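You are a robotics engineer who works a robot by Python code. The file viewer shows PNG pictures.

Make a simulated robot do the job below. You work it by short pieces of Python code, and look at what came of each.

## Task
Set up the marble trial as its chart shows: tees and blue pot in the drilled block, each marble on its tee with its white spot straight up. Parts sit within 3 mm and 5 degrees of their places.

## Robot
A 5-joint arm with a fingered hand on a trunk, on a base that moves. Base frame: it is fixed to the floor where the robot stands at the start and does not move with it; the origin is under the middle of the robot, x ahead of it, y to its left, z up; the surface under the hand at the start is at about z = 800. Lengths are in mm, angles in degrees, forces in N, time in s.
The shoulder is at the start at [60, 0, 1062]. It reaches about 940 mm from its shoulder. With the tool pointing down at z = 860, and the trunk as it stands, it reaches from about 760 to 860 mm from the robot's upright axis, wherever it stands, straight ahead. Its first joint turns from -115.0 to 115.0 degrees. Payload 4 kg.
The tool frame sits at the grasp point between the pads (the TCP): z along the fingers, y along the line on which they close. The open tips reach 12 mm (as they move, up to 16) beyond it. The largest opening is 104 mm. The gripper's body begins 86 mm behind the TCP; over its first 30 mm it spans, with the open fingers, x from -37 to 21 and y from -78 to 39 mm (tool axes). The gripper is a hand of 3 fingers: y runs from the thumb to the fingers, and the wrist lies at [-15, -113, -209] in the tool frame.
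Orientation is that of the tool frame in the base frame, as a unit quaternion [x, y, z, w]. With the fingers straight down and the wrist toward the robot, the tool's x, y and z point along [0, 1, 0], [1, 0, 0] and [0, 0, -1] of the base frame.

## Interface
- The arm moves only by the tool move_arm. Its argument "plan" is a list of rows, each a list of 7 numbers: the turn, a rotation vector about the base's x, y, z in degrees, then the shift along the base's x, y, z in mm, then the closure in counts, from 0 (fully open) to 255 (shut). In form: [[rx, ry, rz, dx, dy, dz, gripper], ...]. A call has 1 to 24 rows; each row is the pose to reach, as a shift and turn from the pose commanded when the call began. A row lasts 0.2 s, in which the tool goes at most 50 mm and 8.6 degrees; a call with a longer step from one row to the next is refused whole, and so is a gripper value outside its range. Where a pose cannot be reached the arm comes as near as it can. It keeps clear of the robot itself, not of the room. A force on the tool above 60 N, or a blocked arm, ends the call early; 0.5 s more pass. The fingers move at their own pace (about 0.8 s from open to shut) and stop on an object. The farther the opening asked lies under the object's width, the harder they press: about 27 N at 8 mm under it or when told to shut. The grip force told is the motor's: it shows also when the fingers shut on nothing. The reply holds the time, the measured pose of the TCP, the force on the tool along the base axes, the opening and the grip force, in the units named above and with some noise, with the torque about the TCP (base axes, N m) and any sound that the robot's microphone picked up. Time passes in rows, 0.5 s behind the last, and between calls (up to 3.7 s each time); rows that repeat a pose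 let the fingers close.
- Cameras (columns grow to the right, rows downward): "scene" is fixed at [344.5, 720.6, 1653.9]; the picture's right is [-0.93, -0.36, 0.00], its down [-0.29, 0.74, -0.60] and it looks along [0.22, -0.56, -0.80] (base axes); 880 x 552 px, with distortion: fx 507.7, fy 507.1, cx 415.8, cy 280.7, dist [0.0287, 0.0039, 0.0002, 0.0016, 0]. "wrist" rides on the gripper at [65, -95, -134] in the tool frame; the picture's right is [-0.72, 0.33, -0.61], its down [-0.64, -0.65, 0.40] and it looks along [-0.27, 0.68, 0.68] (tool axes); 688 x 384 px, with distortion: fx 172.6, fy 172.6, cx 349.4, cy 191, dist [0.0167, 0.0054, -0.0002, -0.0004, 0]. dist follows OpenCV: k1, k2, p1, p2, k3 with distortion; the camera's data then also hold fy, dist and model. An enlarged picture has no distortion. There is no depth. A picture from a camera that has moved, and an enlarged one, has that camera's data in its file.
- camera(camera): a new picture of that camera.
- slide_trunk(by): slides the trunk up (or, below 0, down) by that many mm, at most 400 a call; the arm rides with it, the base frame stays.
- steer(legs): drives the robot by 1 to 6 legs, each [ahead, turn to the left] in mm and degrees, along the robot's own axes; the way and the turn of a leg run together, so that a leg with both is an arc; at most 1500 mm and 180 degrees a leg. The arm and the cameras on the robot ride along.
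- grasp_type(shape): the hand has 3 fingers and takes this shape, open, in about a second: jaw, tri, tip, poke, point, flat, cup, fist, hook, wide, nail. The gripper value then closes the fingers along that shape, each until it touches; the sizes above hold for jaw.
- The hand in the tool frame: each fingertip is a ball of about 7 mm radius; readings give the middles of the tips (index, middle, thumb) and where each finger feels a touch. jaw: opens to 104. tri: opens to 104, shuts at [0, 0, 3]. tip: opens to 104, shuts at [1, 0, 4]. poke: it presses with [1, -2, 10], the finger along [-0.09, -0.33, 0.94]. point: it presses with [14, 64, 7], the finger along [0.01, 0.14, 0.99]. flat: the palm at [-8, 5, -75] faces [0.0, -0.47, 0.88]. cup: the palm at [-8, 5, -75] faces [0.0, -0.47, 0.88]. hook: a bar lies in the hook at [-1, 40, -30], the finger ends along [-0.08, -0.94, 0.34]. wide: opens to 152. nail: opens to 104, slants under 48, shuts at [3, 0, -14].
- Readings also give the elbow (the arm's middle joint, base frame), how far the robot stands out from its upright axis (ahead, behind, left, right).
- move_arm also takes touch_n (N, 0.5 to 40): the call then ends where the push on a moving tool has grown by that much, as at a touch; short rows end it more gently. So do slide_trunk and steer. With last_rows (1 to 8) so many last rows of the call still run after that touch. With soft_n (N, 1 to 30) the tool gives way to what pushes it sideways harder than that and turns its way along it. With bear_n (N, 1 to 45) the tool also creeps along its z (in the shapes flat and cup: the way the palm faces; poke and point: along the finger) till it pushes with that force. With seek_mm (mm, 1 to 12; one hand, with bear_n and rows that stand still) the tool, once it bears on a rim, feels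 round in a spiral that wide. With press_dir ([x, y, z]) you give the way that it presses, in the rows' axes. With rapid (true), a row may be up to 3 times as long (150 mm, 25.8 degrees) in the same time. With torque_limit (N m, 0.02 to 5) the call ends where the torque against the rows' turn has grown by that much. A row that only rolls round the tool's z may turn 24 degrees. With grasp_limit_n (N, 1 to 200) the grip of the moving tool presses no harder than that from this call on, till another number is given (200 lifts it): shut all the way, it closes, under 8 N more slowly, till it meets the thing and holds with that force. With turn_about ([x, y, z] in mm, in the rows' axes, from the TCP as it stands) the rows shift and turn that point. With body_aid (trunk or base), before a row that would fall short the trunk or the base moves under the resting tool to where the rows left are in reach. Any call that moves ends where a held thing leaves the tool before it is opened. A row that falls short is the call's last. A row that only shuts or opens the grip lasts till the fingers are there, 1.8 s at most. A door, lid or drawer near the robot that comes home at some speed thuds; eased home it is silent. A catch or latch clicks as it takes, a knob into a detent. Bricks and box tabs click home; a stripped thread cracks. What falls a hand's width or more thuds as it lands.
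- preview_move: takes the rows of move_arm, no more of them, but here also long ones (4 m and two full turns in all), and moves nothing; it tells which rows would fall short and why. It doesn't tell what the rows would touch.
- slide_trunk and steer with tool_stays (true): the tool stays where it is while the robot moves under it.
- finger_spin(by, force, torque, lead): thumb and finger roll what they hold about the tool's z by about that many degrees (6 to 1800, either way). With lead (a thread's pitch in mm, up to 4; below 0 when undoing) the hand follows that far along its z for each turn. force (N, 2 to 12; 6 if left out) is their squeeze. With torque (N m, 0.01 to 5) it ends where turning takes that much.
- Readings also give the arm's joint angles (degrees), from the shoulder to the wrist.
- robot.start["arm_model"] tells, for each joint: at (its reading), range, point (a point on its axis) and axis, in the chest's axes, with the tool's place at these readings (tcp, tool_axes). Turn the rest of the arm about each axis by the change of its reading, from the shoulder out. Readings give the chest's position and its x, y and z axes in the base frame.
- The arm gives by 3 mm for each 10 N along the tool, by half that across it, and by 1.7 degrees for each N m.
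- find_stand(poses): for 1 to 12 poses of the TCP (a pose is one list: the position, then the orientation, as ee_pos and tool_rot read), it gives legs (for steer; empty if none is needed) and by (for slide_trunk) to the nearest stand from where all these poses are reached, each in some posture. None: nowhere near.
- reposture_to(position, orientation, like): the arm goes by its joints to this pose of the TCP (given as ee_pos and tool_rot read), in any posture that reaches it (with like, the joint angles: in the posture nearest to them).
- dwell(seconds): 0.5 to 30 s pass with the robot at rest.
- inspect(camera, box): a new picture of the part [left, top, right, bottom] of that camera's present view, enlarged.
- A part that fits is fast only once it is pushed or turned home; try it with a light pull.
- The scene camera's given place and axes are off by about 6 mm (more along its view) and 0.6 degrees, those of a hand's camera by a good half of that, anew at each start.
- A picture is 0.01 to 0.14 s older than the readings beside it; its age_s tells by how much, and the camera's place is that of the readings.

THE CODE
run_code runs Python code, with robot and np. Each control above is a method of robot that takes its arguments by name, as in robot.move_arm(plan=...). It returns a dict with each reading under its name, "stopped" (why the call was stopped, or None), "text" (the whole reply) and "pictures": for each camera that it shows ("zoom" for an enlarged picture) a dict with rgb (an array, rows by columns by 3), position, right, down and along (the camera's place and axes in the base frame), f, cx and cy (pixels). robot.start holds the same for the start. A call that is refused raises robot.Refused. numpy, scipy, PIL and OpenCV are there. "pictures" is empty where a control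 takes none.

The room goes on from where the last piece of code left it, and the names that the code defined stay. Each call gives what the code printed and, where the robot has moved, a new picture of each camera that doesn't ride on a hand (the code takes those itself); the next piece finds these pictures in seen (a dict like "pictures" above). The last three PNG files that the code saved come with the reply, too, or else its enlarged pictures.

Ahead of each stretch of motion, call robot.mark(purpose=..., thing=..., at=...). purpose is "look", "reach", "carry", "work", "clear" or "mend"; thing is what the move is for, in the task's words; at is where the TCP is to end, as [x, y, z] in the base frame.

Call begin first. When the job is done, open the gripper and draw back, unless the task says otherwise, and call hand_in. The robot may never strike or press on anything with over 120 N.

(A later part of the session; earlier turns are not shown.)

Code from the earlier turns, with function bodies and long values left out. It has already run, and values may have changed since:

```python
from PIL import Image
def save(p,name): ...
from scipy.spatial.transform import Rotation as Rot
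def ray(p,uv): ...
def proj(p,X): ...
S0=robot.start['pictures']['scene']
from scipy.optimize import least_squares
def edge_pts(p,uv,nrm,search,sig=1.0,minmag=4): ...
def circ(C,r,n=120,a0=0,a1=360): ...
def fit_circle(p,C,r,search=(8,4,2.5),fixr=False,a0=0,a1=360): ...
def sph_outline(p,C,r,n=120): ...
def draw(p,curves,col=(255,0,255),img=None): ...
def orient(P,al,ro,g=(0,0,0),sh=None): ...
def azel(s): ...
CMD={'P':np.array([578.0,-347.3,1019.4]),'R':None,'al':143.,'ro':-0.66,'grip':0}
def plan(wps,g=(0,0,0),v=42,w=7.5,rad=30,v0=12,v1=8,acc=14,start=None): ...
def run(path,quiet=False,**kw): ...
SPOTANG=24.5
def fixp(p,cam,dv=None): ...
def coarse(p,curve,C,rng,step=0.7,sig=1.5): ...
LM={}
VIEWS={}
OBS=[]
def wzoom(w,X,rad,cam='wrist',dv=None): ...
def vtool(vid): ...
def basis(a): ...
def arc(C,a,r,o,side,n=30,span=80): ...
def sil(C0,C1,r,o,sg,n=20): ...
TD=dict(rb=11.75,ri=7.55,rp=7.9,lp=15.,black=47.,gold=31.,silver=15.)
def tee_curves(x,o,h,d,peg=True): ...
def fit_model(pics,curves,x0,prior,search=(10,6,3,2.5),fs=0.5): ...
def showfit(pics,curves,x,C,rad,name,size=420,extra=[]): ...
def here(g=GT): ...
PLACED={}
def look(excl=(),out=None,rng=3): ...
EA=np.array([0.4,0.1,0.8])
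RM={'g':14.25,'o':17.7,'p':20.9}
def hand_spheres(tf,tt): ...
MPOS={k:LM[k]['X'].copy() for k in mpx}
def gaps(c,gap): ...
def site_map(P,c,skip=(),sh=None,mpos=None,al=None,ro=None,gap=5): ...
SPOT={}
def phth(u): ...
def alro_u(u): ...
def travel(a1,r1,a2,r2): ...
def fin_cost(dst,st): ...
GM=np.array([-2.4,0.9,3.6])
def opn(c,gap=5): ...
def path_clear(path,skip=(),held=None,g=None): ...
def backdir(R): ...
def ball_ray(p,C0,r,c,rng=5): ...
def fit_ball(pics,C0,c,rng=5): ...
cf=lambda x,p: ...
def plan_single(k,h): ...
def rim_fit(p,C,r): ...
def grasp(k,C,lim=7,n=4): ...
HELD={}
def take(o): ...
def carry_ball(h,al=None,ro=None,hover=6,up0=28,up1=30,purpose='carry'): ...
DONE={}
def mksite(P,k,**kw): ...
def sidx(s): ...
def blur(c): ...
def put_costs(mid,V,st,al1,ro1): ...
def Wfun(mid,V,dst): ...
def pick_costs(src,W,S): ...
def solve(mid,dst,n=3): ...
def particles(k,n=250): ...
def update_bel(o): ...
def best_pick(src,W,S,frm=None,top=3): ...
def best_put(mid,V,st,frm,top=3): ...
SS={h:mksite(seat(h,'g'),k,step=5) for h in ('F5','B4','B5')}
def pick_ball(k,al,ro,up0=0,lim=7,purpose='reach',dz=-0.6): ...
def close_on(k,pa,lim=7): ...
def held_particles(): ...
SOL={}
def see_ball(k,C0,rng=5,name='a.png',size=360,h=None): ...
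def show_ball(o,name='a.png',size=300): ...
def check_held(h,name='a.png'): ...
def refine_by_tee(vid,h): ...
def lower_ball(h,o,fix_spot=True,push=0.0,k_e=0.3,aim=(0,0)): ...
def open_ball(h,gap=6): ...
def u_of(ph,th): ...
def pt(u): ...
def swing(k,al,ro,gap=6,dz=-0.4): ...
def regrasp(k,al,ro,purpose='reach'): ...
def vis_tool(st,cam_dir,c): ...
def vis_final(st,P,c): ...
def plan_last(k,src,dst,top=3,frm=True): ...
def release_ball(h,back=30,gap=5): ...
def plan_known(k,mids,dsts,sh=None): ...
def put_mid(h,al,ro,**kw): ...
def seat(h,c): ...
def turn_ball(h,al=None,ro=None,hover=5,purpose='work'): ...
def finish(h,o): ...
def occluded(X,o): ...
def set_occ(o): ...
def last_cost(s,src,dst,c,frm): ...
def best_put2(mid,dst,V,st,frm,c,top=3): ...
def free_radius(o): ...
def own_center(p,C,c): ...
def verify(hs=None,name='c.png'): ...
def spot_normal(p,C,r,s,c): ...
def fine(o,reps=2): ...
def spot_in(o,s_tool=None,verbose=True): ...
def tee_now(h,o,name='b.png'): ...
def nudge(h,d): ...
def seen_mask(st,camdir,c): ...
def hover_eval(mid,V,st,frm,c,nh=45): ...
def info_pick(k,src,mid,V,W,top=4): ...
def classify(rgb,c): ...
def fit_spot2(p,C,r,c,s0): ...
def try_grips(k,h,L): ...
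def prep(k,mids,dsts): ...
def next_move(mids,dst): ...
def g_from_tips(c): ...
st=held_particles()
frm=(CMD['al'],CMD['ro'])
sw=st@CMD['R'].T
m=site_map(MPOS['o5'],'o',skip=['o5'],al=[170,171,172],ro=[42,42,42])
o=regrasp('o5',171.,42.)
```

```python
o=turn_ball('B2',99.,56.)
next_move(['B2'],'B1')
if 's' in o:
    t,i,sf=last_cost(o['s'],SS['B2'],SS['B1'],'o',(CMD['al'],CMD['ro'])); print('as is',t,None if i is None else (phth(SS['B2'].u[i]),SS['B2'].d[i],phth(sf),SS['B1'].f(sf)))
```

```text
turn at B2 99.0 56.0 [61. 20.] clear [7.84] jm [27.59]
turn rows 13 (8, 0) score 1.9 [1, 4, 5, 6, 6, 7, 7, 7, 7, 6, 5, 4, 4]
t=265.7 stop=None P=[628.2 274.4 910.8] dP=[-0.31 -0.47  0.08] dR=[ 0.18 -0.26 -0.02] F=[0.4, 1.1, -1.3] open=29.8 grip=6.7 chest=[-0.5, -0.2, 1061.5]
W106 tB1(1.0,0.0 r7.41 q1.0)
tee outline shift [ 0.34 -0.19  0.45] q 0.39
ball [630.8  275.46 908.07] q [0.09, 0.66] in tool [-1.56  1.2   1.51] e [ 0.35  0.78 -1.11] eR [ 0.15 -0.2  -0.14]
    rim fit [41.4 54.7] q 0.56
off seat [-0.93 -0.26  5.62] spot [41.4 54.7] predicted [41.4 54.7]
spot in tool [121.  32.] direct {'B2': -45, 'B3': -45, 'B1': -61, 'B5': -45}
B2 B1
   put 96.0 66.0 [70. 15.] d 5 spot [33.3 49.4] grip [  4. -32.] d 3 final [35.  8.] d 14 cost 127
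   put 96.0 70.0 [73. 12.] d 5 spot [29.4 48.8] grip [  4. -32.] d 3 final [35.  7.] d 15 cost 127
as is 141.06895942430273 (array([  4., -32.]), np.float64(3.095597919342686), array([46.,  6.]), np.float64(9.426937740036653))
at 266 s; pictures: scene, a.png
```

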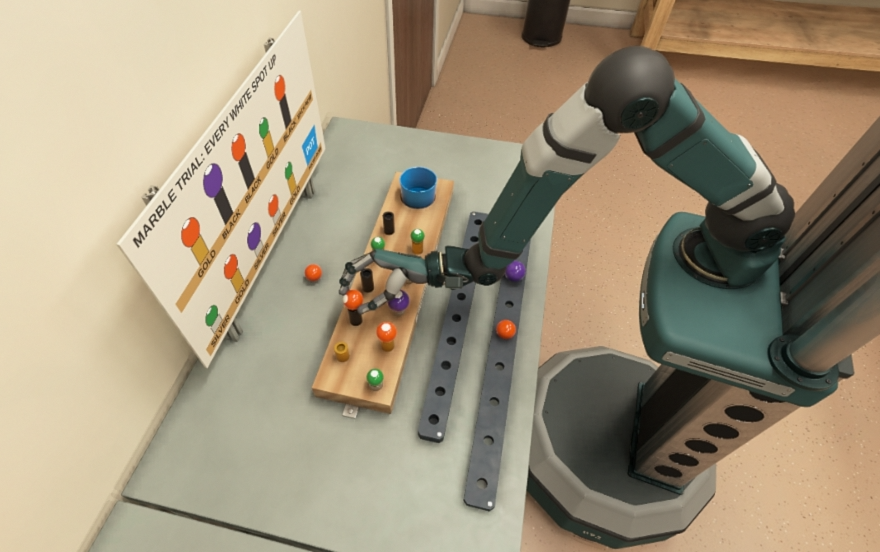

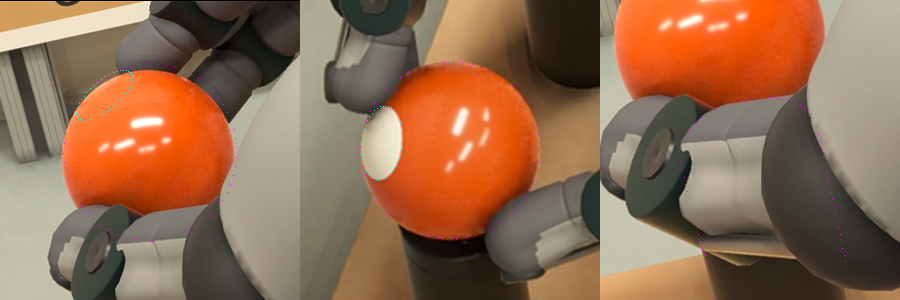

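```python
def cam_center(p,C0,c,rng):
    r=RM[c]; X=ball_ray(p,C0,r,c,rng)
    if X is None: return None
    o=p['position']; rgb=np.asarray(p['rgb']); H,W=rgb.shape[:2]; best=None
    def at(U): return rgb[np.clip(np.round(U[:,1]).astype(int),0,H-1),np.clip(np.round(U[:,0]).astype(int),0,W-1)]
    for C in (X,C0):
        e1,e2,a=basis(C-o); x=np.zeros(3); q=0
        for s in (7,4.5,3,2.5):
            Cc=C+x[0]*e1+x[1]*e2; uv=proj(p,sph_outline(p,Cc,r+x[2],160)); n=proj(p,sph_outline(p,Cc,r+x[2]+.1,160))-uv; n/=np.linalg.norm(n,axis=1)[:,None]
            E,ok=edge_pts(p,uv,n,s); ok&=(classify(at(E-4*n),c)[0]|classify(at(E-7*n),c)[0])&~classify(at(E+3*n),c)[0]
            if ok.sum()<15: q=0; break
            D=ray(p,E[ok]); f=lambda y:np.r_[(np.linalg.norm(np.cross(D,C+y[0]*e1+y[1]*e2-o),axis=1)-r-y[2])/(0.04*s),y[:2]/1.5,y[2]/0.025]
            x=least_squares(f,x,loss='cauchy').x; q=(abs(f(x)[:-3])<2.5).sum()/160
        if best is None or q>best[1]: best=(C+x[0]*e1+x[1]*e2,q)
    return best
def fit_ball(pics,C0,c,rng=5):
    A=np.eye(3)/rng**2; bb=A@C0; q=[]; L=[]
    for p in pics:
        res=cam_center(p,C0,c,rng)
        if res is None or res[1]<0.15: continue
        X,qq=res; d=X-p['position']; d/=np.linalg.norm(d); M=(np.eye(3)-np.outer(d,d))/(0.12/qq)**2; A=A+M; bb=bb+M@X; q.append(round(float(qq),2)); L.append((X,d))
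    C=np.linalg.solve(A,bb)
    if len(L)==2:
        n=np.cross(L[0][1],L[1][1]); mis=abs((L[0][0]-L[1][0])@n)/np.linalg.norm(n)
        if mis>0.6: print('   rays miss by %.1f'%mis)
    return C,q
def see_ball(k,C0,rng=5,name='a.png',size=360,h=None):
    c=k[0]; vid,w,dv=look(excl=[k]+(['t'+h] if h else [])); nl=sum(a==vid and LM[b]['t']=='c' for a,b,_ in OBS); tee=None
    if h and nl<2 and CMD['ro']<20: tee=refine_by_tee(vid,h); dv=VIEWS[vid]['dv']; w=fixp(VIEWS[vid]['w'],'wrist',dv)
    P,R=vtool(vid); Sx=fixp(S0,'scene')
    if C0 is None: C0=P+R@g_from_tips(c)
    elif np.linalg.norm(C0)<50: C0=P+R@C0
    pics=[wzoom(w,C0,RM[c]+10,dv=dv),wzoom(Sx,C0,RM[c]+10,cam='scene')]
    C,q=fit_ball(pics,C0,c,rng)
    print('ball',C,'q',q,'in tool',R.T@(C-P),'e',P-CMD['P'],'eR',np.degrees(Rot.from_matrix(R@CMD['R'].T).as_rotvec()))
    o=dict(C=C,P=P,R=R,pics=pics,g=R.T@(C-P),q=q,k=k,vid=vid,tee=tee)
    if name: show_ball(o,name)
    return o
HELD['s']=None; o=check_held('B2','b.png')
def lower_to(h,o,al,ro):
    d=o['C']-seat(h,HELD['k'][0]); g=HELD['g']=0.5*(o['g']+HELD['g']); e=o['P']-CMD['P']; c=here(g)
    t=c-d-0.3*np.clip(EA-e,-1,1)*[1,1,0]; t[2]-=np.clip(EA[2]-e[2],-0.5,1.5)*0.7
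    pa=plan([(np.r_[t[:2],c[2]-1.5],al,ro,255),(t,al,ro,255)],g=g,v=20,w=5,v0=8,v1=1.5,rad=3,acc=3); print(np.round(path_clear(pa,[HELD['k']],HELD['k'][0],g),1)); run(pa); return check_held(h)
print(site_map(seat('B2','o'),'o',skip=['o5'],al=[97,98],ro=[67,67])['cl'])
o=lower_to('B2',o,97.,67.)
if np.linalg.norm(o['d'][:2])<1.6 and abs(o['d'][2])<1.6:
    o=open_ball('B2')
    for h in ('B1','B3'): plan_last('o5',SS['B2'],SS[h])
```

```text
W107 tB1(1.0,0.0 r7.41 q1.0)
ball [630.64 275.65 907.86] q [0.61, 0.64] in tool [-1.83  0.41  1.84] e [ 0.69  0.59 -0.67] eR [ 0.15 -0.2  -0.14]
    rim fit [41.4 54.7] q 0.57
off seat [-1.08 -0.07  5.41] spot [41.4 54.7] predicted [41.4 54.7]
[7.96 9.37]
[ 4.3  3.9  3.5  3.2  0.9 -1.9]
t=267.1 stop=None P=[629.6 273.8 905. ] dP=[-0.17 -0.85  0.77] dR=[-0.12 -0.28 -0.08] F=[0.3, -1.1, 1.9] open=29.8 grip=7.2 chest=[-0.8, -0.4, 1061.6]
W108 tB1(-1.1,-0.2 r7.36 q1.0)
ball [631.9  276.25 902.47] q [0.47, 0.56] in tool [-2.01  0.88  2.57] e [-0.01  0.74  0.71] eR [ 0.05 -0.31 -0.07]
    rim fit [32.5 49.3] q 0.58
off seat [0.17 0.53 0.03] spot [32.5 49.3] predicted [32.2 49.9]
t=268.2 stop=None P=[630.1 275.2 904.9] dP=[0.33 0.55 0.67] dR=[-0.04 -0.22 -0.02] F=[-0.4, -0.6, -0.1] open=44.6 grip=0.0 chest=[-0.6, -0.3, 1061.5]
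W109 tB1(0.5,0.6 r7.39 q1.0) tB5(0.0,0.9 r7.39 q0.7)
ball [631.64 275.89 902.55] q [0.89, 0.68] in tool [-1.46  0.8   2.06] e [0.08 0.54 0.15] eR [-0.17 -0.26 -0.11]
    rim fit [32.  48.8] q 0.64
open o5 B2 off seat [-0.09  0.16  0.11] spot [32.  48.8] predicted [32.2 49.9]
   grip 174.0 38.0 [  4. -32.] d 3 -> place [36.  6.] d 15 cost 103 vis [0.9 1. ]
   grip 174.0 34.0 [  4. -32.] d 3 -> place [34.  8.] d 14 cost 104 vis [0.9 1. ]
   grip 170.0 50.0 [  9. -30.] d 4 -> place [47.  3.] d 12 cost 111 vis [0.9 1. ]
   grip 158.0 46.0 [ 17. -20.] d 10 -> place [51. 14.] d 17 cost 64 vis [0.7 1. ]
   grip 154.0 46.0 [ 19. -17.] d 11 -> place [54. 17.] d 14 cost 64 vis [0.6 1. ]
   grip 154.0 54.0 [ 22. -20.] d 7 -> place [60. 12.] d 14 cost 66 vis [0.6 1. ]
at 268 s; pictures: scene, a.png, b.png
```

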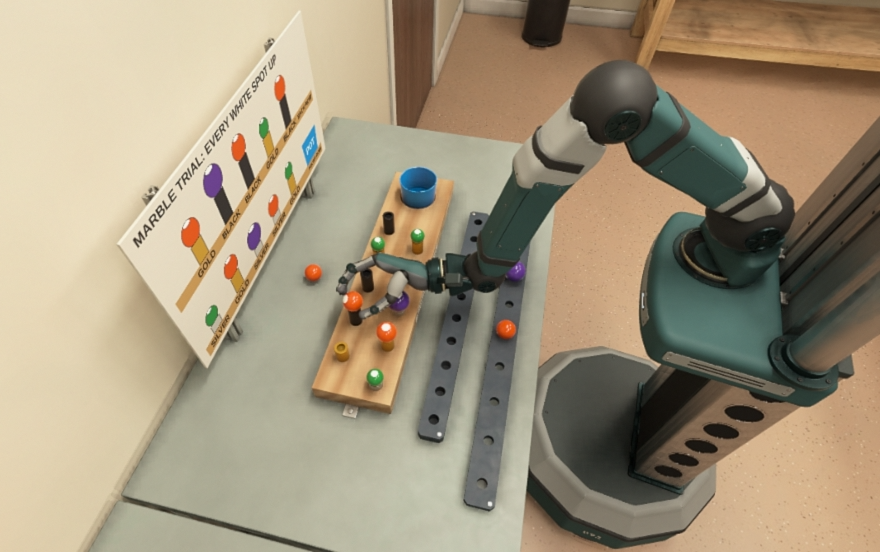

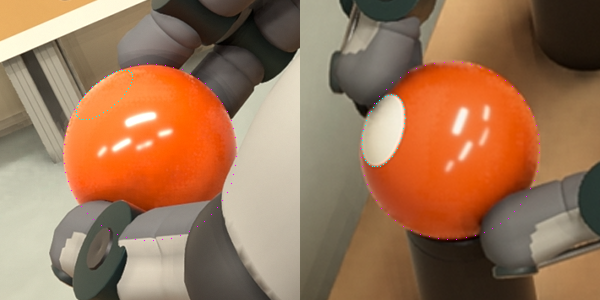

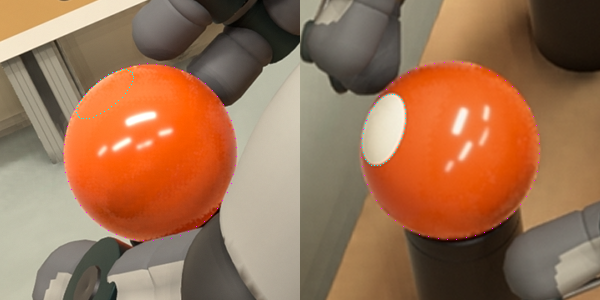

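```python
try_grips('o5','B1',[(171,36),(172,34),(172,38),(170,40)])
o=regrasp('o5',172.,36.)
o=finish('B1',carry_ball('B1',up0=16,up1=30))
```

```text
(171, 36) [  6. -30.] clear 2.4 -> final [37.  9.] clear 11.4 jm 40 [0.9 1. ]
(172, 34) [  5. -30.] clear 2.3 -> final [35.  9.] clear 11.3 jm 39 [0.9 1. ]
(172, 38) [  6. -31.] clear 2.1 -> final [38.  8.] clear 10.9 jm 40 [0.9 1. ]
(170, 40) [  7. -29.] clear 2.4 -> final [40.  8.] clear 10.9 jm 39 [0.9 1. ]
swing rows 14 back,bend (4, 0) score 1.9 [9, 14, 15, 15, 14, 13, 12, 12, 11, 10, 8, 7, 7, 6] own 4.4
t=273.2 stop=None P=[633.1 277.7 905. ] dP=[ 0.08  0.16 -0.79] dR=[ 0.13 -0.2  -0.01] F=[0.5, 0.9, 0.6] open=29.7 grip=6.4 chest=[-0.6, -0.3, 1061.5]
tips [[5.8, 20.4, 3.5], [-10.4, 22.8, 3.5], [-0.6, -22.4, 3.3]] touch [[4.2, 16.7, 3.5], [-8.1, 17.2, 3.5], [-0.8, -16.8, 3.0]] meanF [0.09, 0.07, 0.31]
W110 tB1(-1.0,-1.5 r7.39 q0.8)
ball [631.04 276.32 903.37] q [0.59, 0.42] in tool [-2.83  0.18  2.75] e [-0.2   1.06  0.28] eR [ 0.02 -0.32 -0.08]
    rim fit [31.9 46.1] q 1.00 | ellipse cam0 [32.4 46.4] used 0.71 view 39 | ellipse cam1 [32.7 46.1] used 0.79 view 56
place at B1 125.56282524148092 44.40097470637537 [35.  7.] clear [10.84] jm [41.37]
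transit rows 10 extra 0 score 5.8 clear [5, 12, 14, 16, 22, 30, 29, 28, 13, 5]
t=275.5 stop=None P=[621.6 353.2 896.9] dP=[-0.16 -0.12  0.64] dR=[-0.1   0.06  0.09] F=[-0.3, -0.3, -0.6] open=30.1 grip=7.0 chest=[-0.5, -0.3, 1061.5]
tips [[5.8, 20.4, 3.5], [-10.7, 22.0, 3.2], [-0.6, -22.4, 3.3]] touch [[4.2, 16.0, 4.3], [-9.7, 17.3, 2.6], [-1.2, -16.4, 3.2]]
W111 
   rays miss by 1.8
ball [623.01 352.93 891.58] q [0.58, 0.54] in tool [-3.92  1.42  3.25] e [-0.59  1.14  0.03] eR [-0.17 -0.03  0.03]
    rim fit [18.9  1.4] q 1.00 | ellipse cam0 [38.2  1.4] used 0.94 view 40 | ellipse cam1 [30.7  1. ] used 1.00 view 32
off seat [0.7  0.4  5.16] spot [35.6  1.3] predicted [100.8   0.2]
t=276.4 stop=None P=[622.  353.7 890.5] dP=[ 1.31  0.54 -0.05] dR=[-0.13 -0.17  0.15] F=[-0.7, 0.7, -0.2] open=30.5 grip=6.8 chest=[-0.7, -0.4, 1061.5]
W112 
ball [623.29 352.09 884.58] q [0.58, 0.53] in tool [-4.45  1.59  4.27] e [ 0.33  0.27 -0.17] eR [-0.2  -0.13  0.03]
    rim fit [-95.5   0.1] q 1.00 | ellipse cam0 [118.9   0.5] used 0.93 view 40 | ellipse cam1 [-157.4    0.3] used 1.00 view 31
off seat [ 0.98 -0.43 -1.84] spot [127.    0.4] predicted [159.9   0.1]
CHECK seat
at 276 s; pictures: scene, a.png
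```

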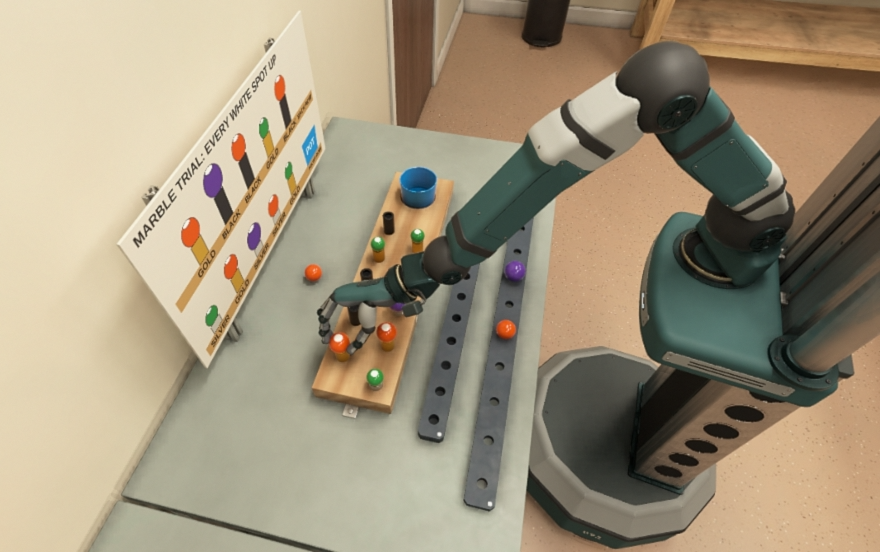

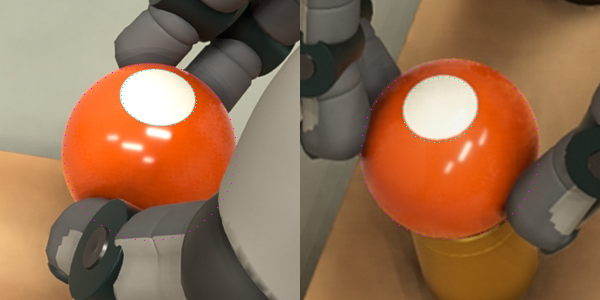

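```python
v=VIEWS[o['vid']]; w=fixp(v['w'],'wrist',v['dv']); T=LM['tB1']['X']
p=wzoom(w,T-[0,0,10],45,dv=v['dv']); Image.fromarray(draw(p,tee_curves(np.r_[T[:2],T[2]+.3-32,0,0],p['position'],32,TD,False))).save('a.png'); save(w,'b.png')
```

```text
at 276 s; pictures: a.png, b.png
```

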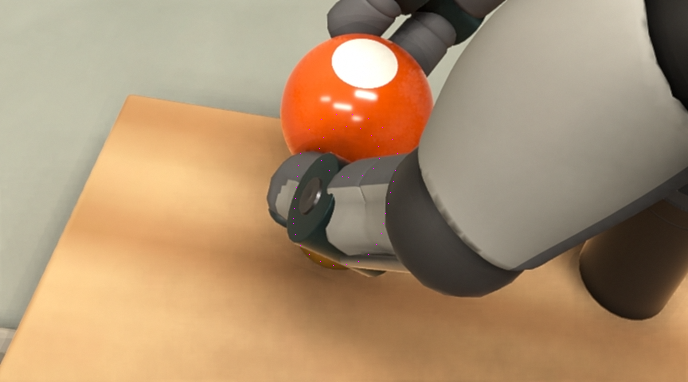

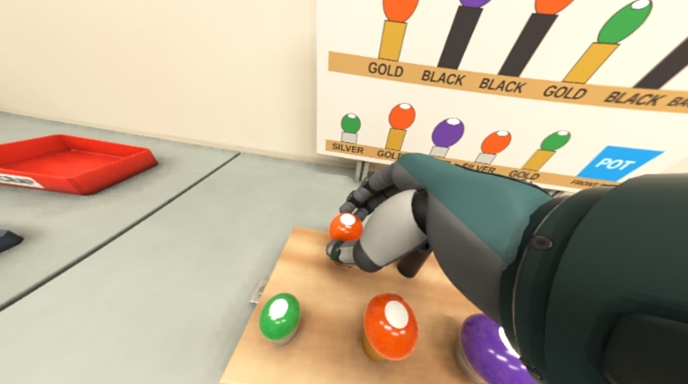

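```python
def add_spot_marks():
    Sx=fixp(S0,'scene')
    for h,k in DONE.items():
        if 'm'+h in LM: continue
        c=k[0]; rr=RM[c]*np.sin(np.radians(SPOTANG)); X=seat(h,c)+[0,0,RM[c]*np.cos(np.radians(SPOTANG))]
        p=wzoom(Sx,X,20,cam='scene'); C=coarse(p,circ(X,rr,60),X,2); C,r_,q=fit_circle(p,C,rr,search=(3,2.5))
        print(h,(C-X)[:2],round(r_,2),round(rr,2),round(q,2))
        if q>0.85 and abs(r_-rr)<0.3: LM['m'+h]=dict(t='c',X=C,r=rr)
add_spot_marks()
o=check_held('B1')
```

```text
F4 [1.07 3.49] 7.34 7.34 0.0
F5 [ 0.02 -0.11] 6.02 5.91 0.92
B4 [-0.51  0.23] 5.97 5.91 0.95
F3 [1.14 2.38] 8.91 8.65 0.17
F1 [ 0.17 -0.79] 5.92 5.91 1.0
F2 [0.42 0.08] 7.3 7.34 1.0
W113 mF1(-1.0,-0.2 r5.91 q1.0) mF2(-1.1,-0.2 r7.23 q1.0)
ball [623.23 352.31 885.66] q [0.58, 0.65] in tool [-3.86  0.68  3.24] e [ 1.34  0.5  -0.14] eR [-0.21 -0.12  0.03]
    rim fit [137.8   0.4] q 1.00 | ellipse cam0 [121.6   0.5] used 0.93 view 40 | ellipse cam1 [-159.1    0.3] used 1.00 view 31
off seat [ 0.91 -0.22 -0.76] spot [131.4   0.4] predicted [155.2   0.1]
at 276 s; pictures: a.png
```

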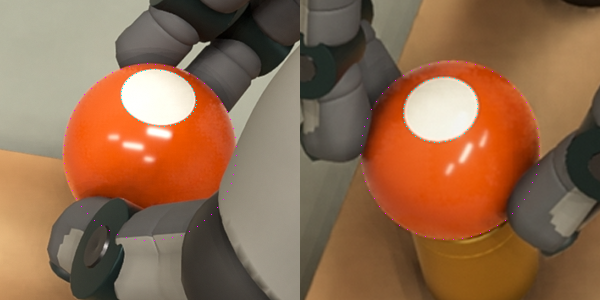

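```python
def tee_scene(h,name='b.png'):
    T=LM['t'+h]['X']; ht=TD[PLACED[h]]; p=wzoom(fixp(S0,'scene'),T-[0,0,ht/2],20,cam='scene')
    def cf(x,p):
        oo=p['position']; a=np.array([0,0,1.]); B=np.array([T[0]+x[0],T[1]+x[1],T[2]+0.3-ht]); Tt=B+a*ht
        return [sil(B+a,Tt-a,11.95,oo,1),sil(B+a,Tt-a,11.95,oo,-1),arc(B+a*.3,a,11.85,oo,'near',30,80),arc(Tt-a*6,a,11.95,oo,'near',30,60)]
    x,q=fit_model([p],cf,np.zeros(2),np.array([.7,.7]),search=(5,3,2.5)); print('tee shift',x,'q %.2f'%q); showfit([p],cf,x,T-[0,0,ht/2-6],ht/2+18,name,400); return x
x=tee_scene('B1')
def on_ray(o,h):
    d=o['C']-o['pics'][1]['position']; S=seat(h,o['k'][0]); return o['C']+d*(S[2]-o['C'][2])/d[2]-S
print('at seat height',on_ray(o,'B1'))
```

```text
tee shift [0.17 0.02] q 0.58
at seat height [0.63 0.15 0.  ]
at 276 s; pictures: b.png
```

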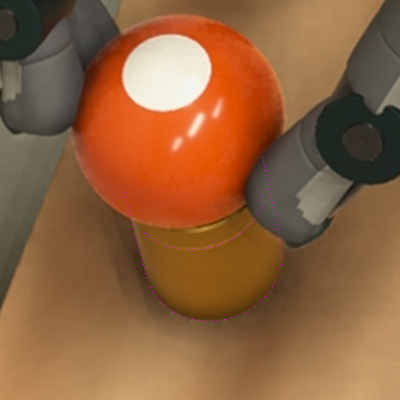

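```python
o=release_ball('B1'); add_spot_marks()
```

```text
clear [14.7 14.7 16.7 20.6 27. ]
t=278.5 stop=None P=[617.5 347.2 919.7] dP=[1.26 0.54 0.2 ] dR=[ 0.06 -0.26  0.19] F=[-1.0, 0.3, -0.3] open=43.6 grip=0.1 chest=[-0.7, -0.4, 1061.5]
W114 mF1(-0.7,1.9 r5.90 q1.0) mF2(-1.0,1.9 r7.21 q1.0)
ball [622.66 352.23 885.31] q [0.58, 0.79] in tool [-15.58   0.52  31.87] e [0.72 0.1  0.4 ] eR [-0.03 -0.06 -0.03]
    rim fit [-93.6   1.2] q 1.00 | ellipse cam0 [-177.7    1.2] used 0.91 view 36 | ellipse cam1 [156.8   1.1] used 0.99 view 32
RESULT o5 B1 off seat [ 0.35 -0.29 -1.11] spot [-179.4    1.1]
F4 [1.88 3.94] 6.92 7.34 0.17
F3 [ 0.38 -0.85] 8.55 8.65 0.67
B1 [-0.21 -0.12] 7.33 7.34 1.0
at 279 s; pictures: scene, a.png
```

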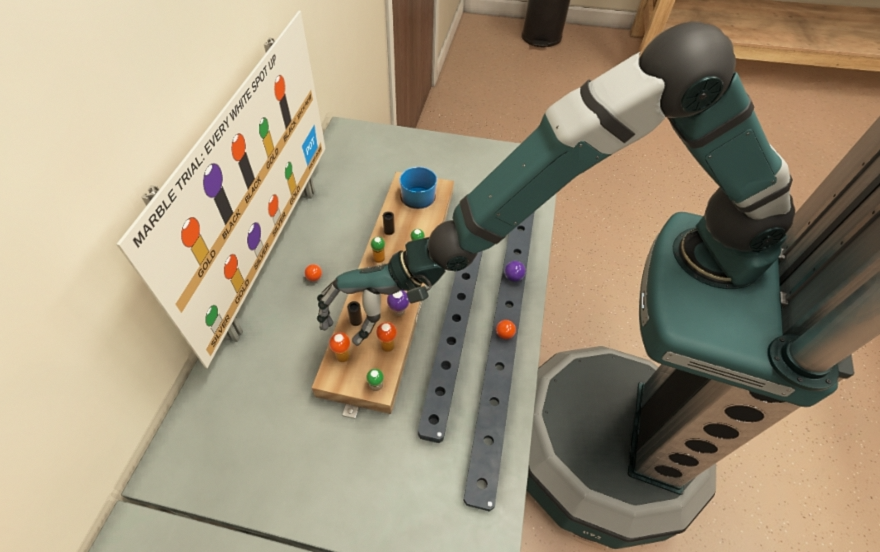

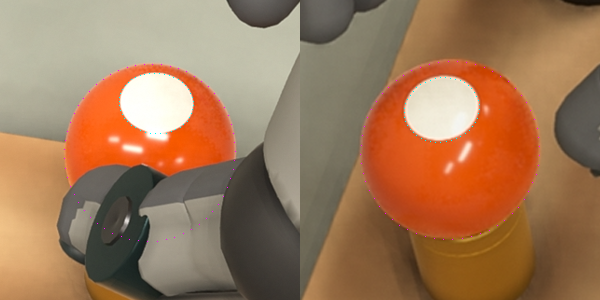

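```python
src=prep('o1',['B3','B2','B5'],['B3'])
```

```text
candidates [  2.6 137.4] 0.8
 via B3 to B3
   pick 154.0 10.0 [  4. -11.] d 8 cost 646 seen 0.00 then hover 98.0 34.0 [42. 35.] seen 0.35
   pick 158.0 10.0 [  4. -15.] d 4 cost 648 seen 0.00 then hover 98.0 34.0 [42. 35.] seen 0.38
   pick 154.0 6.0 [  3. -11.] d 8 cost 648 seen 0.00 then hover 98.0 34.0 [42. 35.] seen 0.34
 via B2 to B3
   pick 154.0 10.0 [  4. -11.] d 8 cost 658 seen 0.00 then hover 98.0 34.0 [42. 35.] seen 0.37
   pick 154.0 6.0 [  3. -11.] d 8 cost 661 seen 0.00 then hover 98.0 34.0 [42. 35.] seen 0.36
   pick 158.0 10.0 [  4. -15.] d 4 cost 664 seen 0.00 then hover 98.0 34.0 [42. 35.] seen 0.38
 via B5 to B3
   pick 154.0 26.0 [ 11. -13.] d 4 cost 662 seen 0.00 then hover 98.0 34.0 [42. 35.] seen 0.31
   pick 154.0 10.0 [  4. -11.] d 8 cost 662 seen 0.00 then hover 112.0 -6.0 [-6. 31.] seen 0.28
   pick 158.0 10.0 [  4. -15.] d 4 cost 662 seen 0.00 then hover 98.0 34.0 [42. 35.] seen 0.29
at 279 s; pictures: none, as the robot has not moved
```

```python
o=pick_ball('o1',155.,10.,dz=-1.0)
next_move(['B3'],'B3')
m=site_map(seat('B3','o'),'o',skip=['o1'],al=[98,100,100,102,104],ro=[34,36,42,36,30]); print(m['cl'],m['jm'])
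```

```text
site clear [3.82]
transit rows 10 extra 12 score 3.4 clear [12, 12, 25, 27, 50, 31, 15, 10, 10, 3]
own [53.7, 27.0, 12.1, 4.6, 3.6]
t=282.4 stop=None P=[770.  191.8 820.2] dP=[-0.67  0.48 -0.49] dR=[ 0.    0.03 -0.08] F=[-0.1, 0.1, -1.0] open=29.7 grip=5.2 chest=[-0.6, -0.4, 1061.5]
tips [[6.0, 19.9, 4.3], [-11.1, 21.9, 3.9], [-0.1, -24.0, 3.6]] touch [[3.9, 15.9, 4.5], [-8.8, 16.1, 2.8], [-1.1, -17.9, 2.4]] meanF [-0.11, -0.12, 0.01]
W115 
ball [768.8  189.1  818.35] q [0.61, 0.58] in tool [-2.4  -0.72  2.47] e [-0.82  0.09  0.09] eR [ 0.02 -0.16 -0.06]
belief o1 1196 mean [  1.2 137.7] conc 0.80
  hover B3 98.0 34.0 [42. 35.] d 5 cost 623 seen 0.34
  hover B3 104.0 34.0 [39. 30.] d 8 cost 625 seen 0.31
  hover B3 112.0 18.0 [19. 29.] d 9 cost 628 seen 0.31
[2.41 3.39 4.69 3.95 3.37] [23.41 23.42 23.45 23.5  23.73]
at 282 s; pictures: scene, a.png
```

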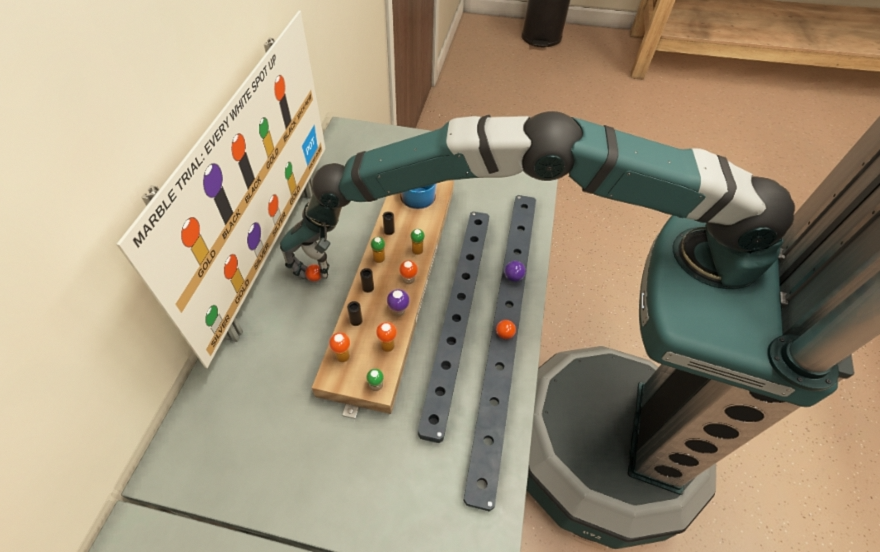

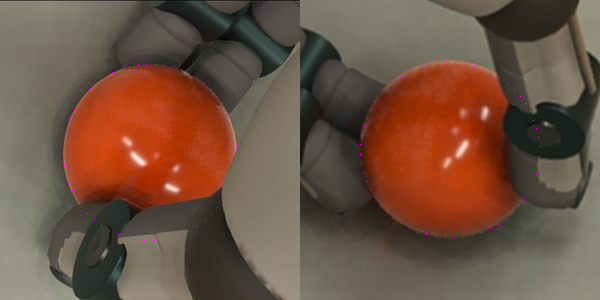

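```python
def marble_gap(P,al,ro,c,skip):
    R=orient(P,al,ro,GM)[0]; S=hand_spheres(*gaps(c,6)); X=P+(S[:,:3]-GM)@R.T
    return {k:round(float((np.linalg.norm(X-C,axis=1)-S[:,3]).min()-RM[k[0]]),1) for k,C in MPOS.items() if k!=skip and (np.linalg.norm(X-C,axis=1)-S[:,3]).min()<50}
gp=marble_gap(seat('B3','o'),101.,36.,'o','o1'); print(gp)
if min(gp.values())>4:
    o=carry_ball('B3',101.,36.); next_move(['B3'],'B3')
```

```text
{'p1': 13.8, 'o2': 22.8}
place at B3 101.0 36.0 [42. 31.] clear [3.67] jm [23.45]
transit rows 13 extra 12 score 5.8 clear [6, 16, 23, 38, 55, 52, 42, 34, 31, 29, 26, 13, 5]
t=285.5 stop=None P=[640.3 198.1 911.5] dP=[-0.4   0.17 -0.25] dR=[ 0.07  0.07 -0.  ] F=[-0.1, -0.4, -0.4] open=30.1 grip=6.6 chest=[-0.7, -0.4, 1061.5]
tips [[6.0, 19.9, 4.3], [-10.7, 21.0, 3.2], [1.3, -24.0, 2.4]] touch [[3.9, 14.9, 3.7], [-9.3, 15.9, 3.2], [0.1, -18.1, 2.6]]
W116 tB2(-2.4,0.2 r7.29 q1.0) mF2(-1.7,0.1 r7.09 q0.8) mB1(-2.3,-0.4 r7.34 q0.9)
ball [641.65 197.49 907.57] q [0.57, 0.69] in tool [-2.03 -0.56  2.13] e [-0.03 -0.06 -1.38] eR [ 0.05  0.06 -0.13]
belief o1 752 mean [ -8.1 104.4] conc 0.86
off seat [-0.14  0.01  5.13] spot None predicted None
  hover B3 96.0 -66.0 [-70.  15.] d 4 cost 640 seen 0.37
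  hover B3 96.0 -54.0 [-62.  24.] d 4 cost 640 seen 0.18
  hover B3 104.0 -54.0 [-56.  18.] d 11 cost 657 seen 0.16
at 285 s; pictures: scene, a.png
```

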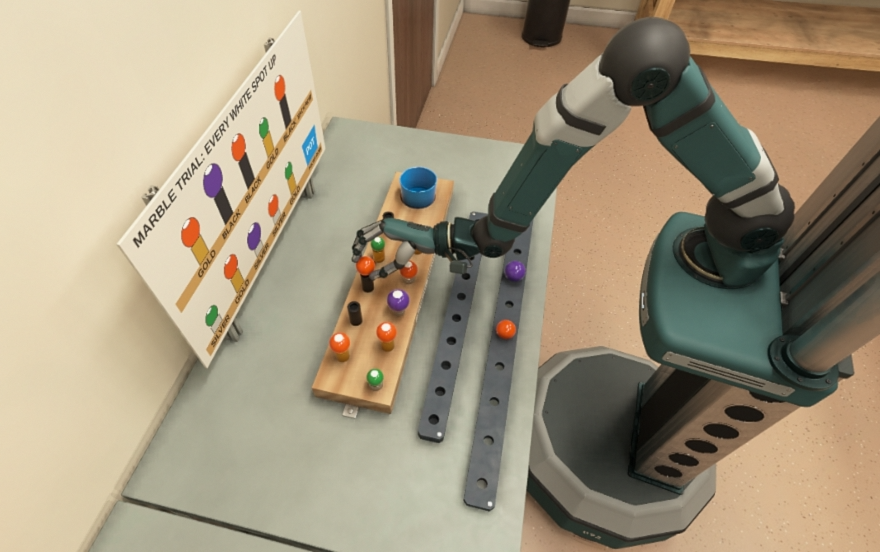

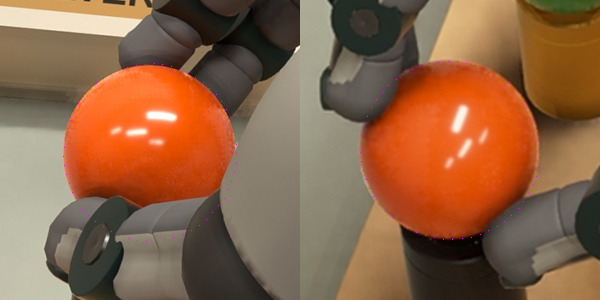

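```python
st=held_particles(); m=SS['B3']; V=SOL['B3','B3'][0]; c=np.minimum(put_costs(m,V,st,[CMD['al']],[CMD['ro']]),1500)
for al,ro in ((101,36),(100,-56),(98,-62),(104,-54),(108,-30),(170,0)):
    j=travel(m.al,m.ro,al,ro).argmin(); sw=st@m.R[j].T
    print(m.al[j],m.ro[j],phth(m.u[j]),'mean %.0f'%c[:,j].mean(),'one-more share %.2f'%(c[:,j]<700).mean(),azel(sw.mean(0)),'clear %.1f'%site_map(seat('B3','o'),'o',skip=['o1'],al=m.al[j],ro=m.ro[j])['cl'][0],marble_gap(seat('B3','o'),m.al[j],m.ro[j],'o','o1'))
```

```text
98.0 34.0 [42. 35.] mean 737 one-more share 0.19 [ -7.8 101.3] clear 2.4 {'p1': 12.9, 'o2': 19.9}
98.0 -54.0 [-60.  22.] mean 644 one-more share 0.54 [15.9 75. ] clear 3.8 {'g1': 34.6, 'p1': 20.2, 'o2': 7.7}
98.0 -62.0 [-66.  17.] mean 645 one-more share 0.56 [19.5 74.5] clear 5.7 {'g1': 32.6, 'p1': 18.0, 'o2': 7.6}
104.0 -54.0 [-56.  18.] mean 657 one-more share 0.46 [16.  80.9] clear 5.5 {'g1': 35.0, 'p1': 26.0, 'o2': 12.2}
108.0 -30.0 [-33.  28.] mean 699 one-more share 0.38 [ 5.8 88.6] clear 2.6 {'o2': 15.1}
170.0 -2.0 [ -0. -27.] mean 830 one-more share 0.00 [-29.6 150.7] clear 3.9 {}
at 285 s; pictures: none, as the robot has not moved
```

```python
o=turn_ball('B3',100.,-58.); next_move(['B3'],'B3')
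```

```text
turn at B3 100.0 -58.0 [-62.  18.] clear [5.26] jm [23.39]
turn rows 17 (8, 0) score 2.1 [7, 10, 11, 11, 11, 11, 11, 10, 10, 9, 9, 8, 7, 6, 5, 4, 4]
t=289.3 stop=None P=[638.  200.1 906.9] dP=[-1.13  0.4   0.12] dR=[-0.13  0.07  0.15] F=[0.3, 0.5, -0.5] open=30.1 grip=7.1 chest=[-0.7, -0.4, 1061.5]
W117 
tee outline shift [ 0.01 -0.18  1.03] q 0.91
ball [642.12 198.2  907.6 ] q [0.52, 0.46] in tool [-2.58 -0.28  2.97] e [-0.32  0.52  0.09] eR [-0.06 -0.16  0.08]
belief o1 447 mean [14.5 92.1] conc 0.90
off seat [0.33 0.72 5.17] spot None predicted None
  hover B3 96.0 -66.0 [-70.  15.] d 4 cost 703 seen 0.06
  hover B3 96.0 -54.0 [-62.  24.] d 4 cost 706 seen 0.00
  hover B3 104.0 -54.0 [-56.  18.] d 11 cost 726 seen 0.00
at 289 s; pictures: scene, a.png
```

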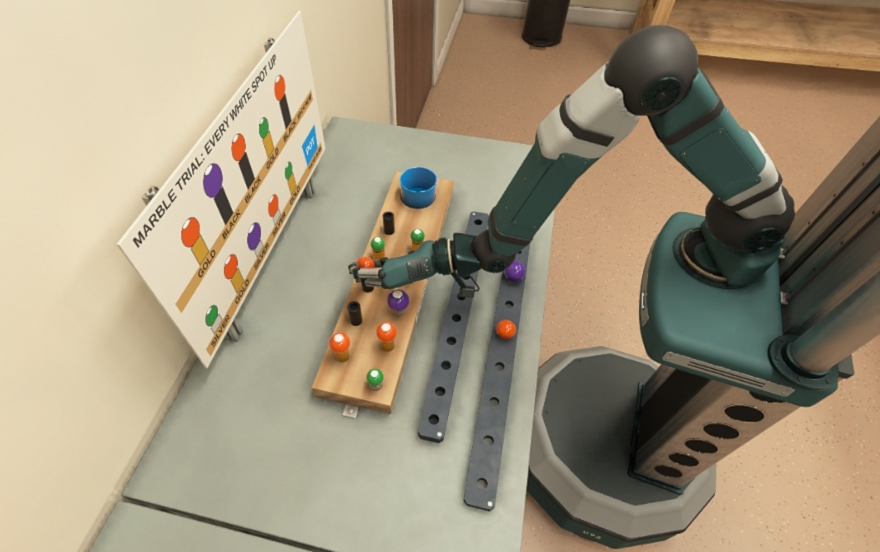

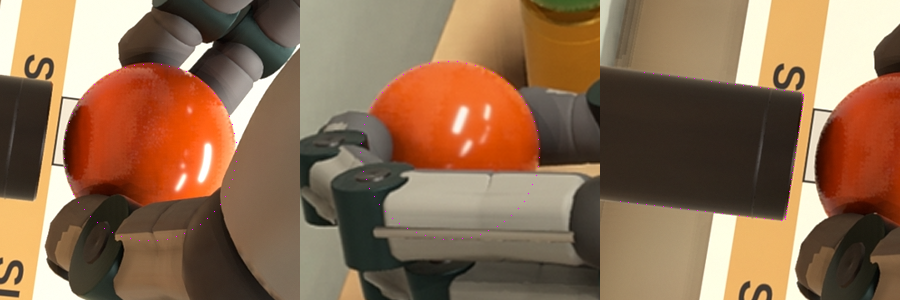

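```python
def plan_mid_grip(k,m,V,W,top=4):
    S=particles(k); out=[]
    for a in np.argsort(np.minimum(pick_costs(m,W,S),2000).mean(0))[:40]:
        st=S@m.R[a]; c=np.minimum(put_costs(m,V,st,[m.al[a]],[m.ro[a]]),1500); j=c.mean(0).argmin(); f=fin_cost(m,st)+0.5*travel(m.al[a],m.ro[a],*alro_u(st))
        out.append((np.minimum(c[:,j],f).mean()+m.pen[a]*0.5+0.5*travel(m.al[a],m.ro[a],CMD['al'],CMD['ro']),a,j,(f<1000).mean()))
    for t,a,j,fs in sorted(out)[:top]: print('grip',m.al[a],m.ro[a],phth(m.u[a]),'d %.0f'%m.d[a],'put',m.al[j],m.ro[j],phth(m.u[j]),'d %.0f'%m.d[j],'spot',azel((S@m.R[a]@m.R[j].T).mean(0)),'cost %.0f direct %.2f'%(t,fs))
o=lower_ball('B3',o,fix_spot=False)
if np.linalg.norm(o['d'][:2])<1.6 and abs(o['d'][2])<1.6:
    o=open_ball('B3')
    if 'o1' in SPOT: plan_last('o1',SS['B3'],SS['B3'])
    else: plan_mid_grip('o1',SS['B3'],*SOL['B3','B3'])
```

```text
t=290.2 stop=None P=[638.3 199.6 901.2] dP=[-0.28  0.5   0.09] dR=[-0.   -0.11  0.12] F=[0.7, -0.1, 2.0] open=30.2 grip=6.8 chest=[-0.7, -0.5, 1061.6]
W118 
tee outline shift [ 0.04 -0.4   0.27] q 0.76
ball [641.61 197.47 902.48] q [0.36, 0.47] in tool [-2.71 -0.09  2.79] e [-0.24  0.24  0.38] eR [ 0.04 -0.11  0.03]
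belief o1 435 mean [14.1 92.7] conc 0.90
off seat [-0.17 -0.01  0.05] spot None predicted None
t=291.2 stop=None P=[638.2 199.8 900.9] dP=[-0.38  0.7  -0.21] dR=[-0.13  0.19  0.03] F=[0.3, 0.7, 0.3] open=44.5 grip=0.1 chest=[-0.6, -0.4, 1061.5]
W119 
tee outline shift [ 0.03 -0.39  0.33] q 0.83
ball [641.79 197.27 902.3 ] q [0.43, 0.54] in tool [-3.25 -0.29  2.96] e [-0.31  0.49 -0.1 ] eR [ 0.02 -0.03  0.05]
belief o1 281 mean [ 1.4 99. ] conc 0.95
open o1 B3 off seat [ 0.   -0.22 -0.13] spot None predicted None
grip 174.0 -22.0 [ -3. -31.] d 4 put 112.0 -46.0 [-44.  17.] d 15 spot [30.1 36.9] cost 445 direct 0.07
grip 170.0 -26.0 [ -5. -28.] d 6 put 108.0 -54.0 [-53.  15.] d 16 spot [35.6 37.3] cost 446 direct 0.05
grip 166.0 -26.0 [ -7. -24.] d 9 put 104.0 -54.0 [-56.  18.] d 11 spot [34.6 37. ] cost 448 direct 0.02
grip 166.0 -22.0 [ -6. -24.] d 9 put 108.0 -50.0 [-50.  18.] d 13 spot [33.6 41. ] cost 448 direct 0.03
at 291 s; pictures: scene, a.png, b.png
```

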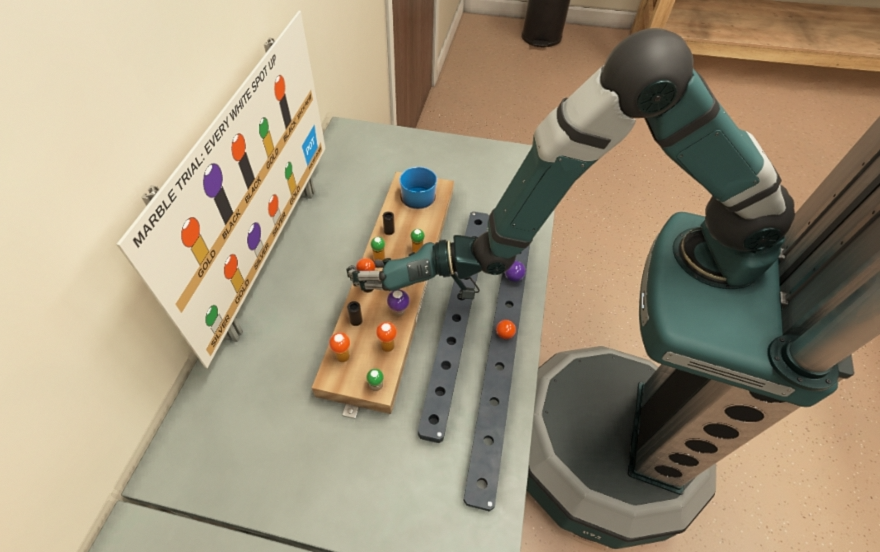

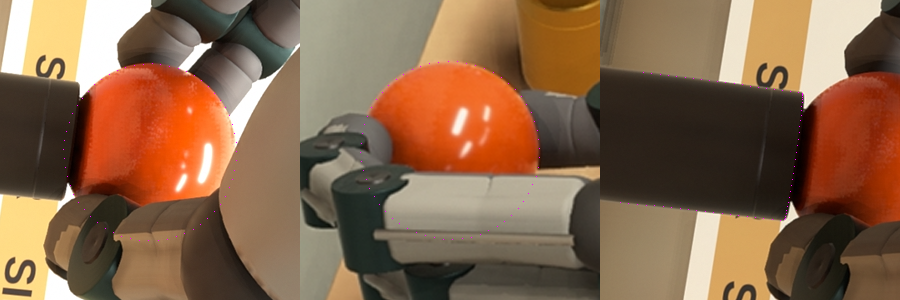

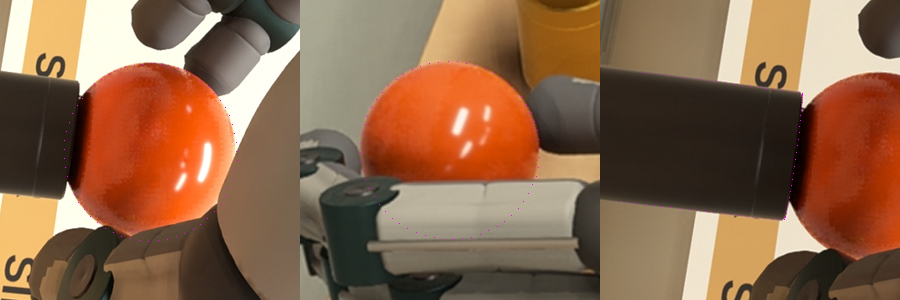

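```python
o=regrasp('o1',170.,-18.); next_move(['B3'],'B3')
```

```text
swing rows 14 back,bend (4, 0) score 1.4 [8, 10, 12, 15, 16, 15, 14, 13, 12, 10, 9, 8, 8, 7] own 3.9
t=295.6 stop=None P=[640.5 200.3 905.2] dP=[-0.24  0.22 -0.31] dR=[ 0.02 -0.18  0.21] F=[0.1, 0.0, 0.5] open=29.0 grip=5.5 chest=[-0.6, -0.3, 1061.5]
tips [[5.7, 21.0, 4.1], [-10.7, 21.4, 4.4], [0.0, -23.5, 3.0]] touch [[3.6, 16.3, 4.2], [-9.7, 15.9, 3.5], [-1.3, -18.7, 3.3]] meanF [-0.06, 0.0, -0.19]
W120 tB2(0.3,0.3 r7.65 q0.9) tB5(0.2,0.1 r7.41 q1.0) mF5(-0.1,0.3 r6.07 q1.0) mB4(0.2,0.0 r6.02 q1.0) mF1(0.1,1.4 r5.99 q1.0) mF2(0.3,0.6 r7.27 q1.0) mB1(0.6,0.7 r7.31 q1.0)
ball [641.41 196.78 902.41] q [0.59, 0.73] in tool [-3.23 -0.01  3.61] e [-0.03  0.43 -0.1 ] eR [-0.08 -0.49  0.09]
belief o1 278 mean [ 1.1 99. ] conc 0.95
  hover B3 108.0 -42.0 [-43.  22.] d 10 cost 412 seen 0.00
  hover B3 112.0 -34.0 [-34.  23.] d 10 cost 413 seen 0.00
  hover B3 116.0 -34.0 [-32.  19.] d 14 cost 415 seen 0.00
at 296 s; pictures: scene, a.png
```

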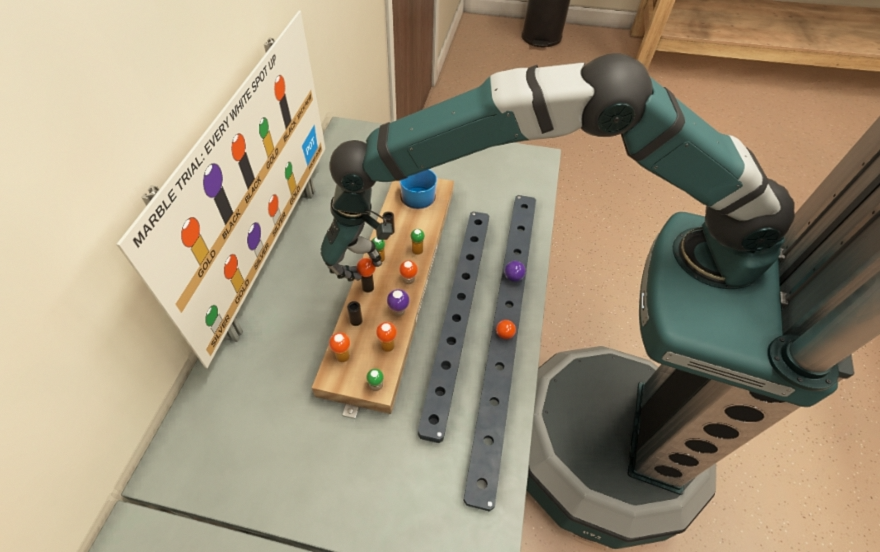

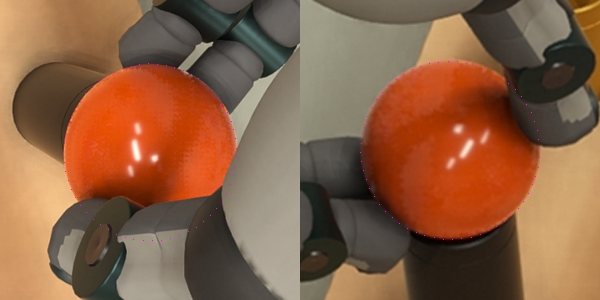

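```python
st=held_particles(); m=SS['B3']; V=SOL['B3','B3'][0]; c=np.minimum(put_costs(m,V,st,[CMD['al']],[CMD['ro']]),1500); Sp=fixp(S0,'scene')['position']; opts=[]
for al,ro in ((108,-42),(100,-58),(104,-62),(112,-10),(116,-6),(114,-16)):
    j=travel(m.al,m.ro,al,ro).argmin(); sw=st@m.R[j].T; sn=seen_mask(st,m.R[j].T@(Sp-m.m['P']),'o').mean(); cl=site_map(seat('B3','o'),'o',skip=['o1'],al=m.al[j],ro=m.ro[j])['cl'][0]
    print(m.al[j],m.ro[j],phth(m.u[j]),'mean %.0f'%c[:,j].mean(),'one-more %.2f'%(c[:,j]<700).mean(),azel(sw.mean(0)),'seen %.2f clear %.1f'%(sn,cl),marble_gap(seat('B3','o'),m.al[j],m.ro[j],'o','o1'))
```

```text
108.0 -42.0 [-43.  22.] mean 412 one-more 1.00 [29.4 37.6] seen 0.00 clear 4.3 {'o2': 14.9}
96.0 -58.0 [-65.  21.] mean 442 one-more 1.00 [61.2 33.2] seen 0.76 clear 4.2 {'g1': 33.4, 'p1': 17.3, 'o2': 5.7}
104.0 -62.0 [-61.  13.] mean 420 one-more 1.00 [59.5 41.8] seen 0.98 clear 7.3 {'g1': 33.1, 'p1': 24.1, 'o2': 13.0}
112.0 -10.0 [-11.  30.] mean 437 one-more 1.00 [-15.5  48.4] seen 0.08 clear 2.6 {'p1': 27.7, 'o2': 19.3}
116.0 -6.0 [-6. 27.] mean 442 one-more 0.98 [-18.   53.8] seen 0.69 clear 4.0 {'p1': 28.0, 'o2': 22.3}
112.0 -14.0 [-15.  30.] mean 436 one-more 1.00 [-10.9  46.5] seen 0.00 clear 2.7 {'p1': 29.1, 'o2': 18.6}
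at 296 s; pictures: none, as the robot has not moved
```

```python
o=turn_ball('B3',103.,-60.); next_move(['B3'],'B3')
if 's' in o:
    t,i,sf=last_cost(o['s'],SS['B3'],SS['B3'],'o',(CMD['al'],CMD['ro'])); print('as is',t,None if i is None else (phth(SS['B3'].u[i]),SS['B3'].d[i],phth(sf),SS['B3'].f(sf)))
```

```text
turn at B3 103.0 -60.0 [-61.  15.] clear [6.53] jm [23.67]
turn rows 15 (8, 0) score 1.4 [1, 4, 5, 5, 6, 7, 7, 7, 7, 7, 7, 6, 5, 4, 4]
t=299.0 stop=None P=[635.8 199.8 905.6] dP=[-1.75  0.2  -0.82] dR=[ 0.09 -0.22  0.06] F=[-0.4, 0.0, 0.0] open=28.6 grip=5.4 chest=[-0.6, -0.4, 1061.5]
W121 
tee outline shift [-0.1   0.86  0.29] q 0.66
ball [641.79 197.16 907.11] q [0.53, 0.47] in tool [-3.25 -0.91  2.87] e [ 0.98  0.31 -0.47] eR [ 0.12 -0.25 -0.01]
    rim fit [49.7 55.9] q 0.43
off seat [ 0.01 -0.33  4.68] spot [49.7 55.9] predicted [49.7 55.9]
spot in tool [-97.  65.] direct {'B3': -41, 'B2': -44, 'B5': -41}
B3 B3
   put 104.0 -54.0 [-56.  18.] d 11 spot [43.9 54.5] grip [ 14. -19.] d 12 final [60. 12.] d 14 cost 92
   put 104.0 -62.0 [-61.  13.] d 10 spot [50.9 58. ] grip [ 10. -21.] d 11 final [58. 12.] d 15 cost 92
as is 86.92385067487808 (array([ 13., -18.]), np.float64(13.246016209521548), array([61., 11.]), np.float64(14.577122225596447))
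at 299 s; pictures: scene, a.png
```

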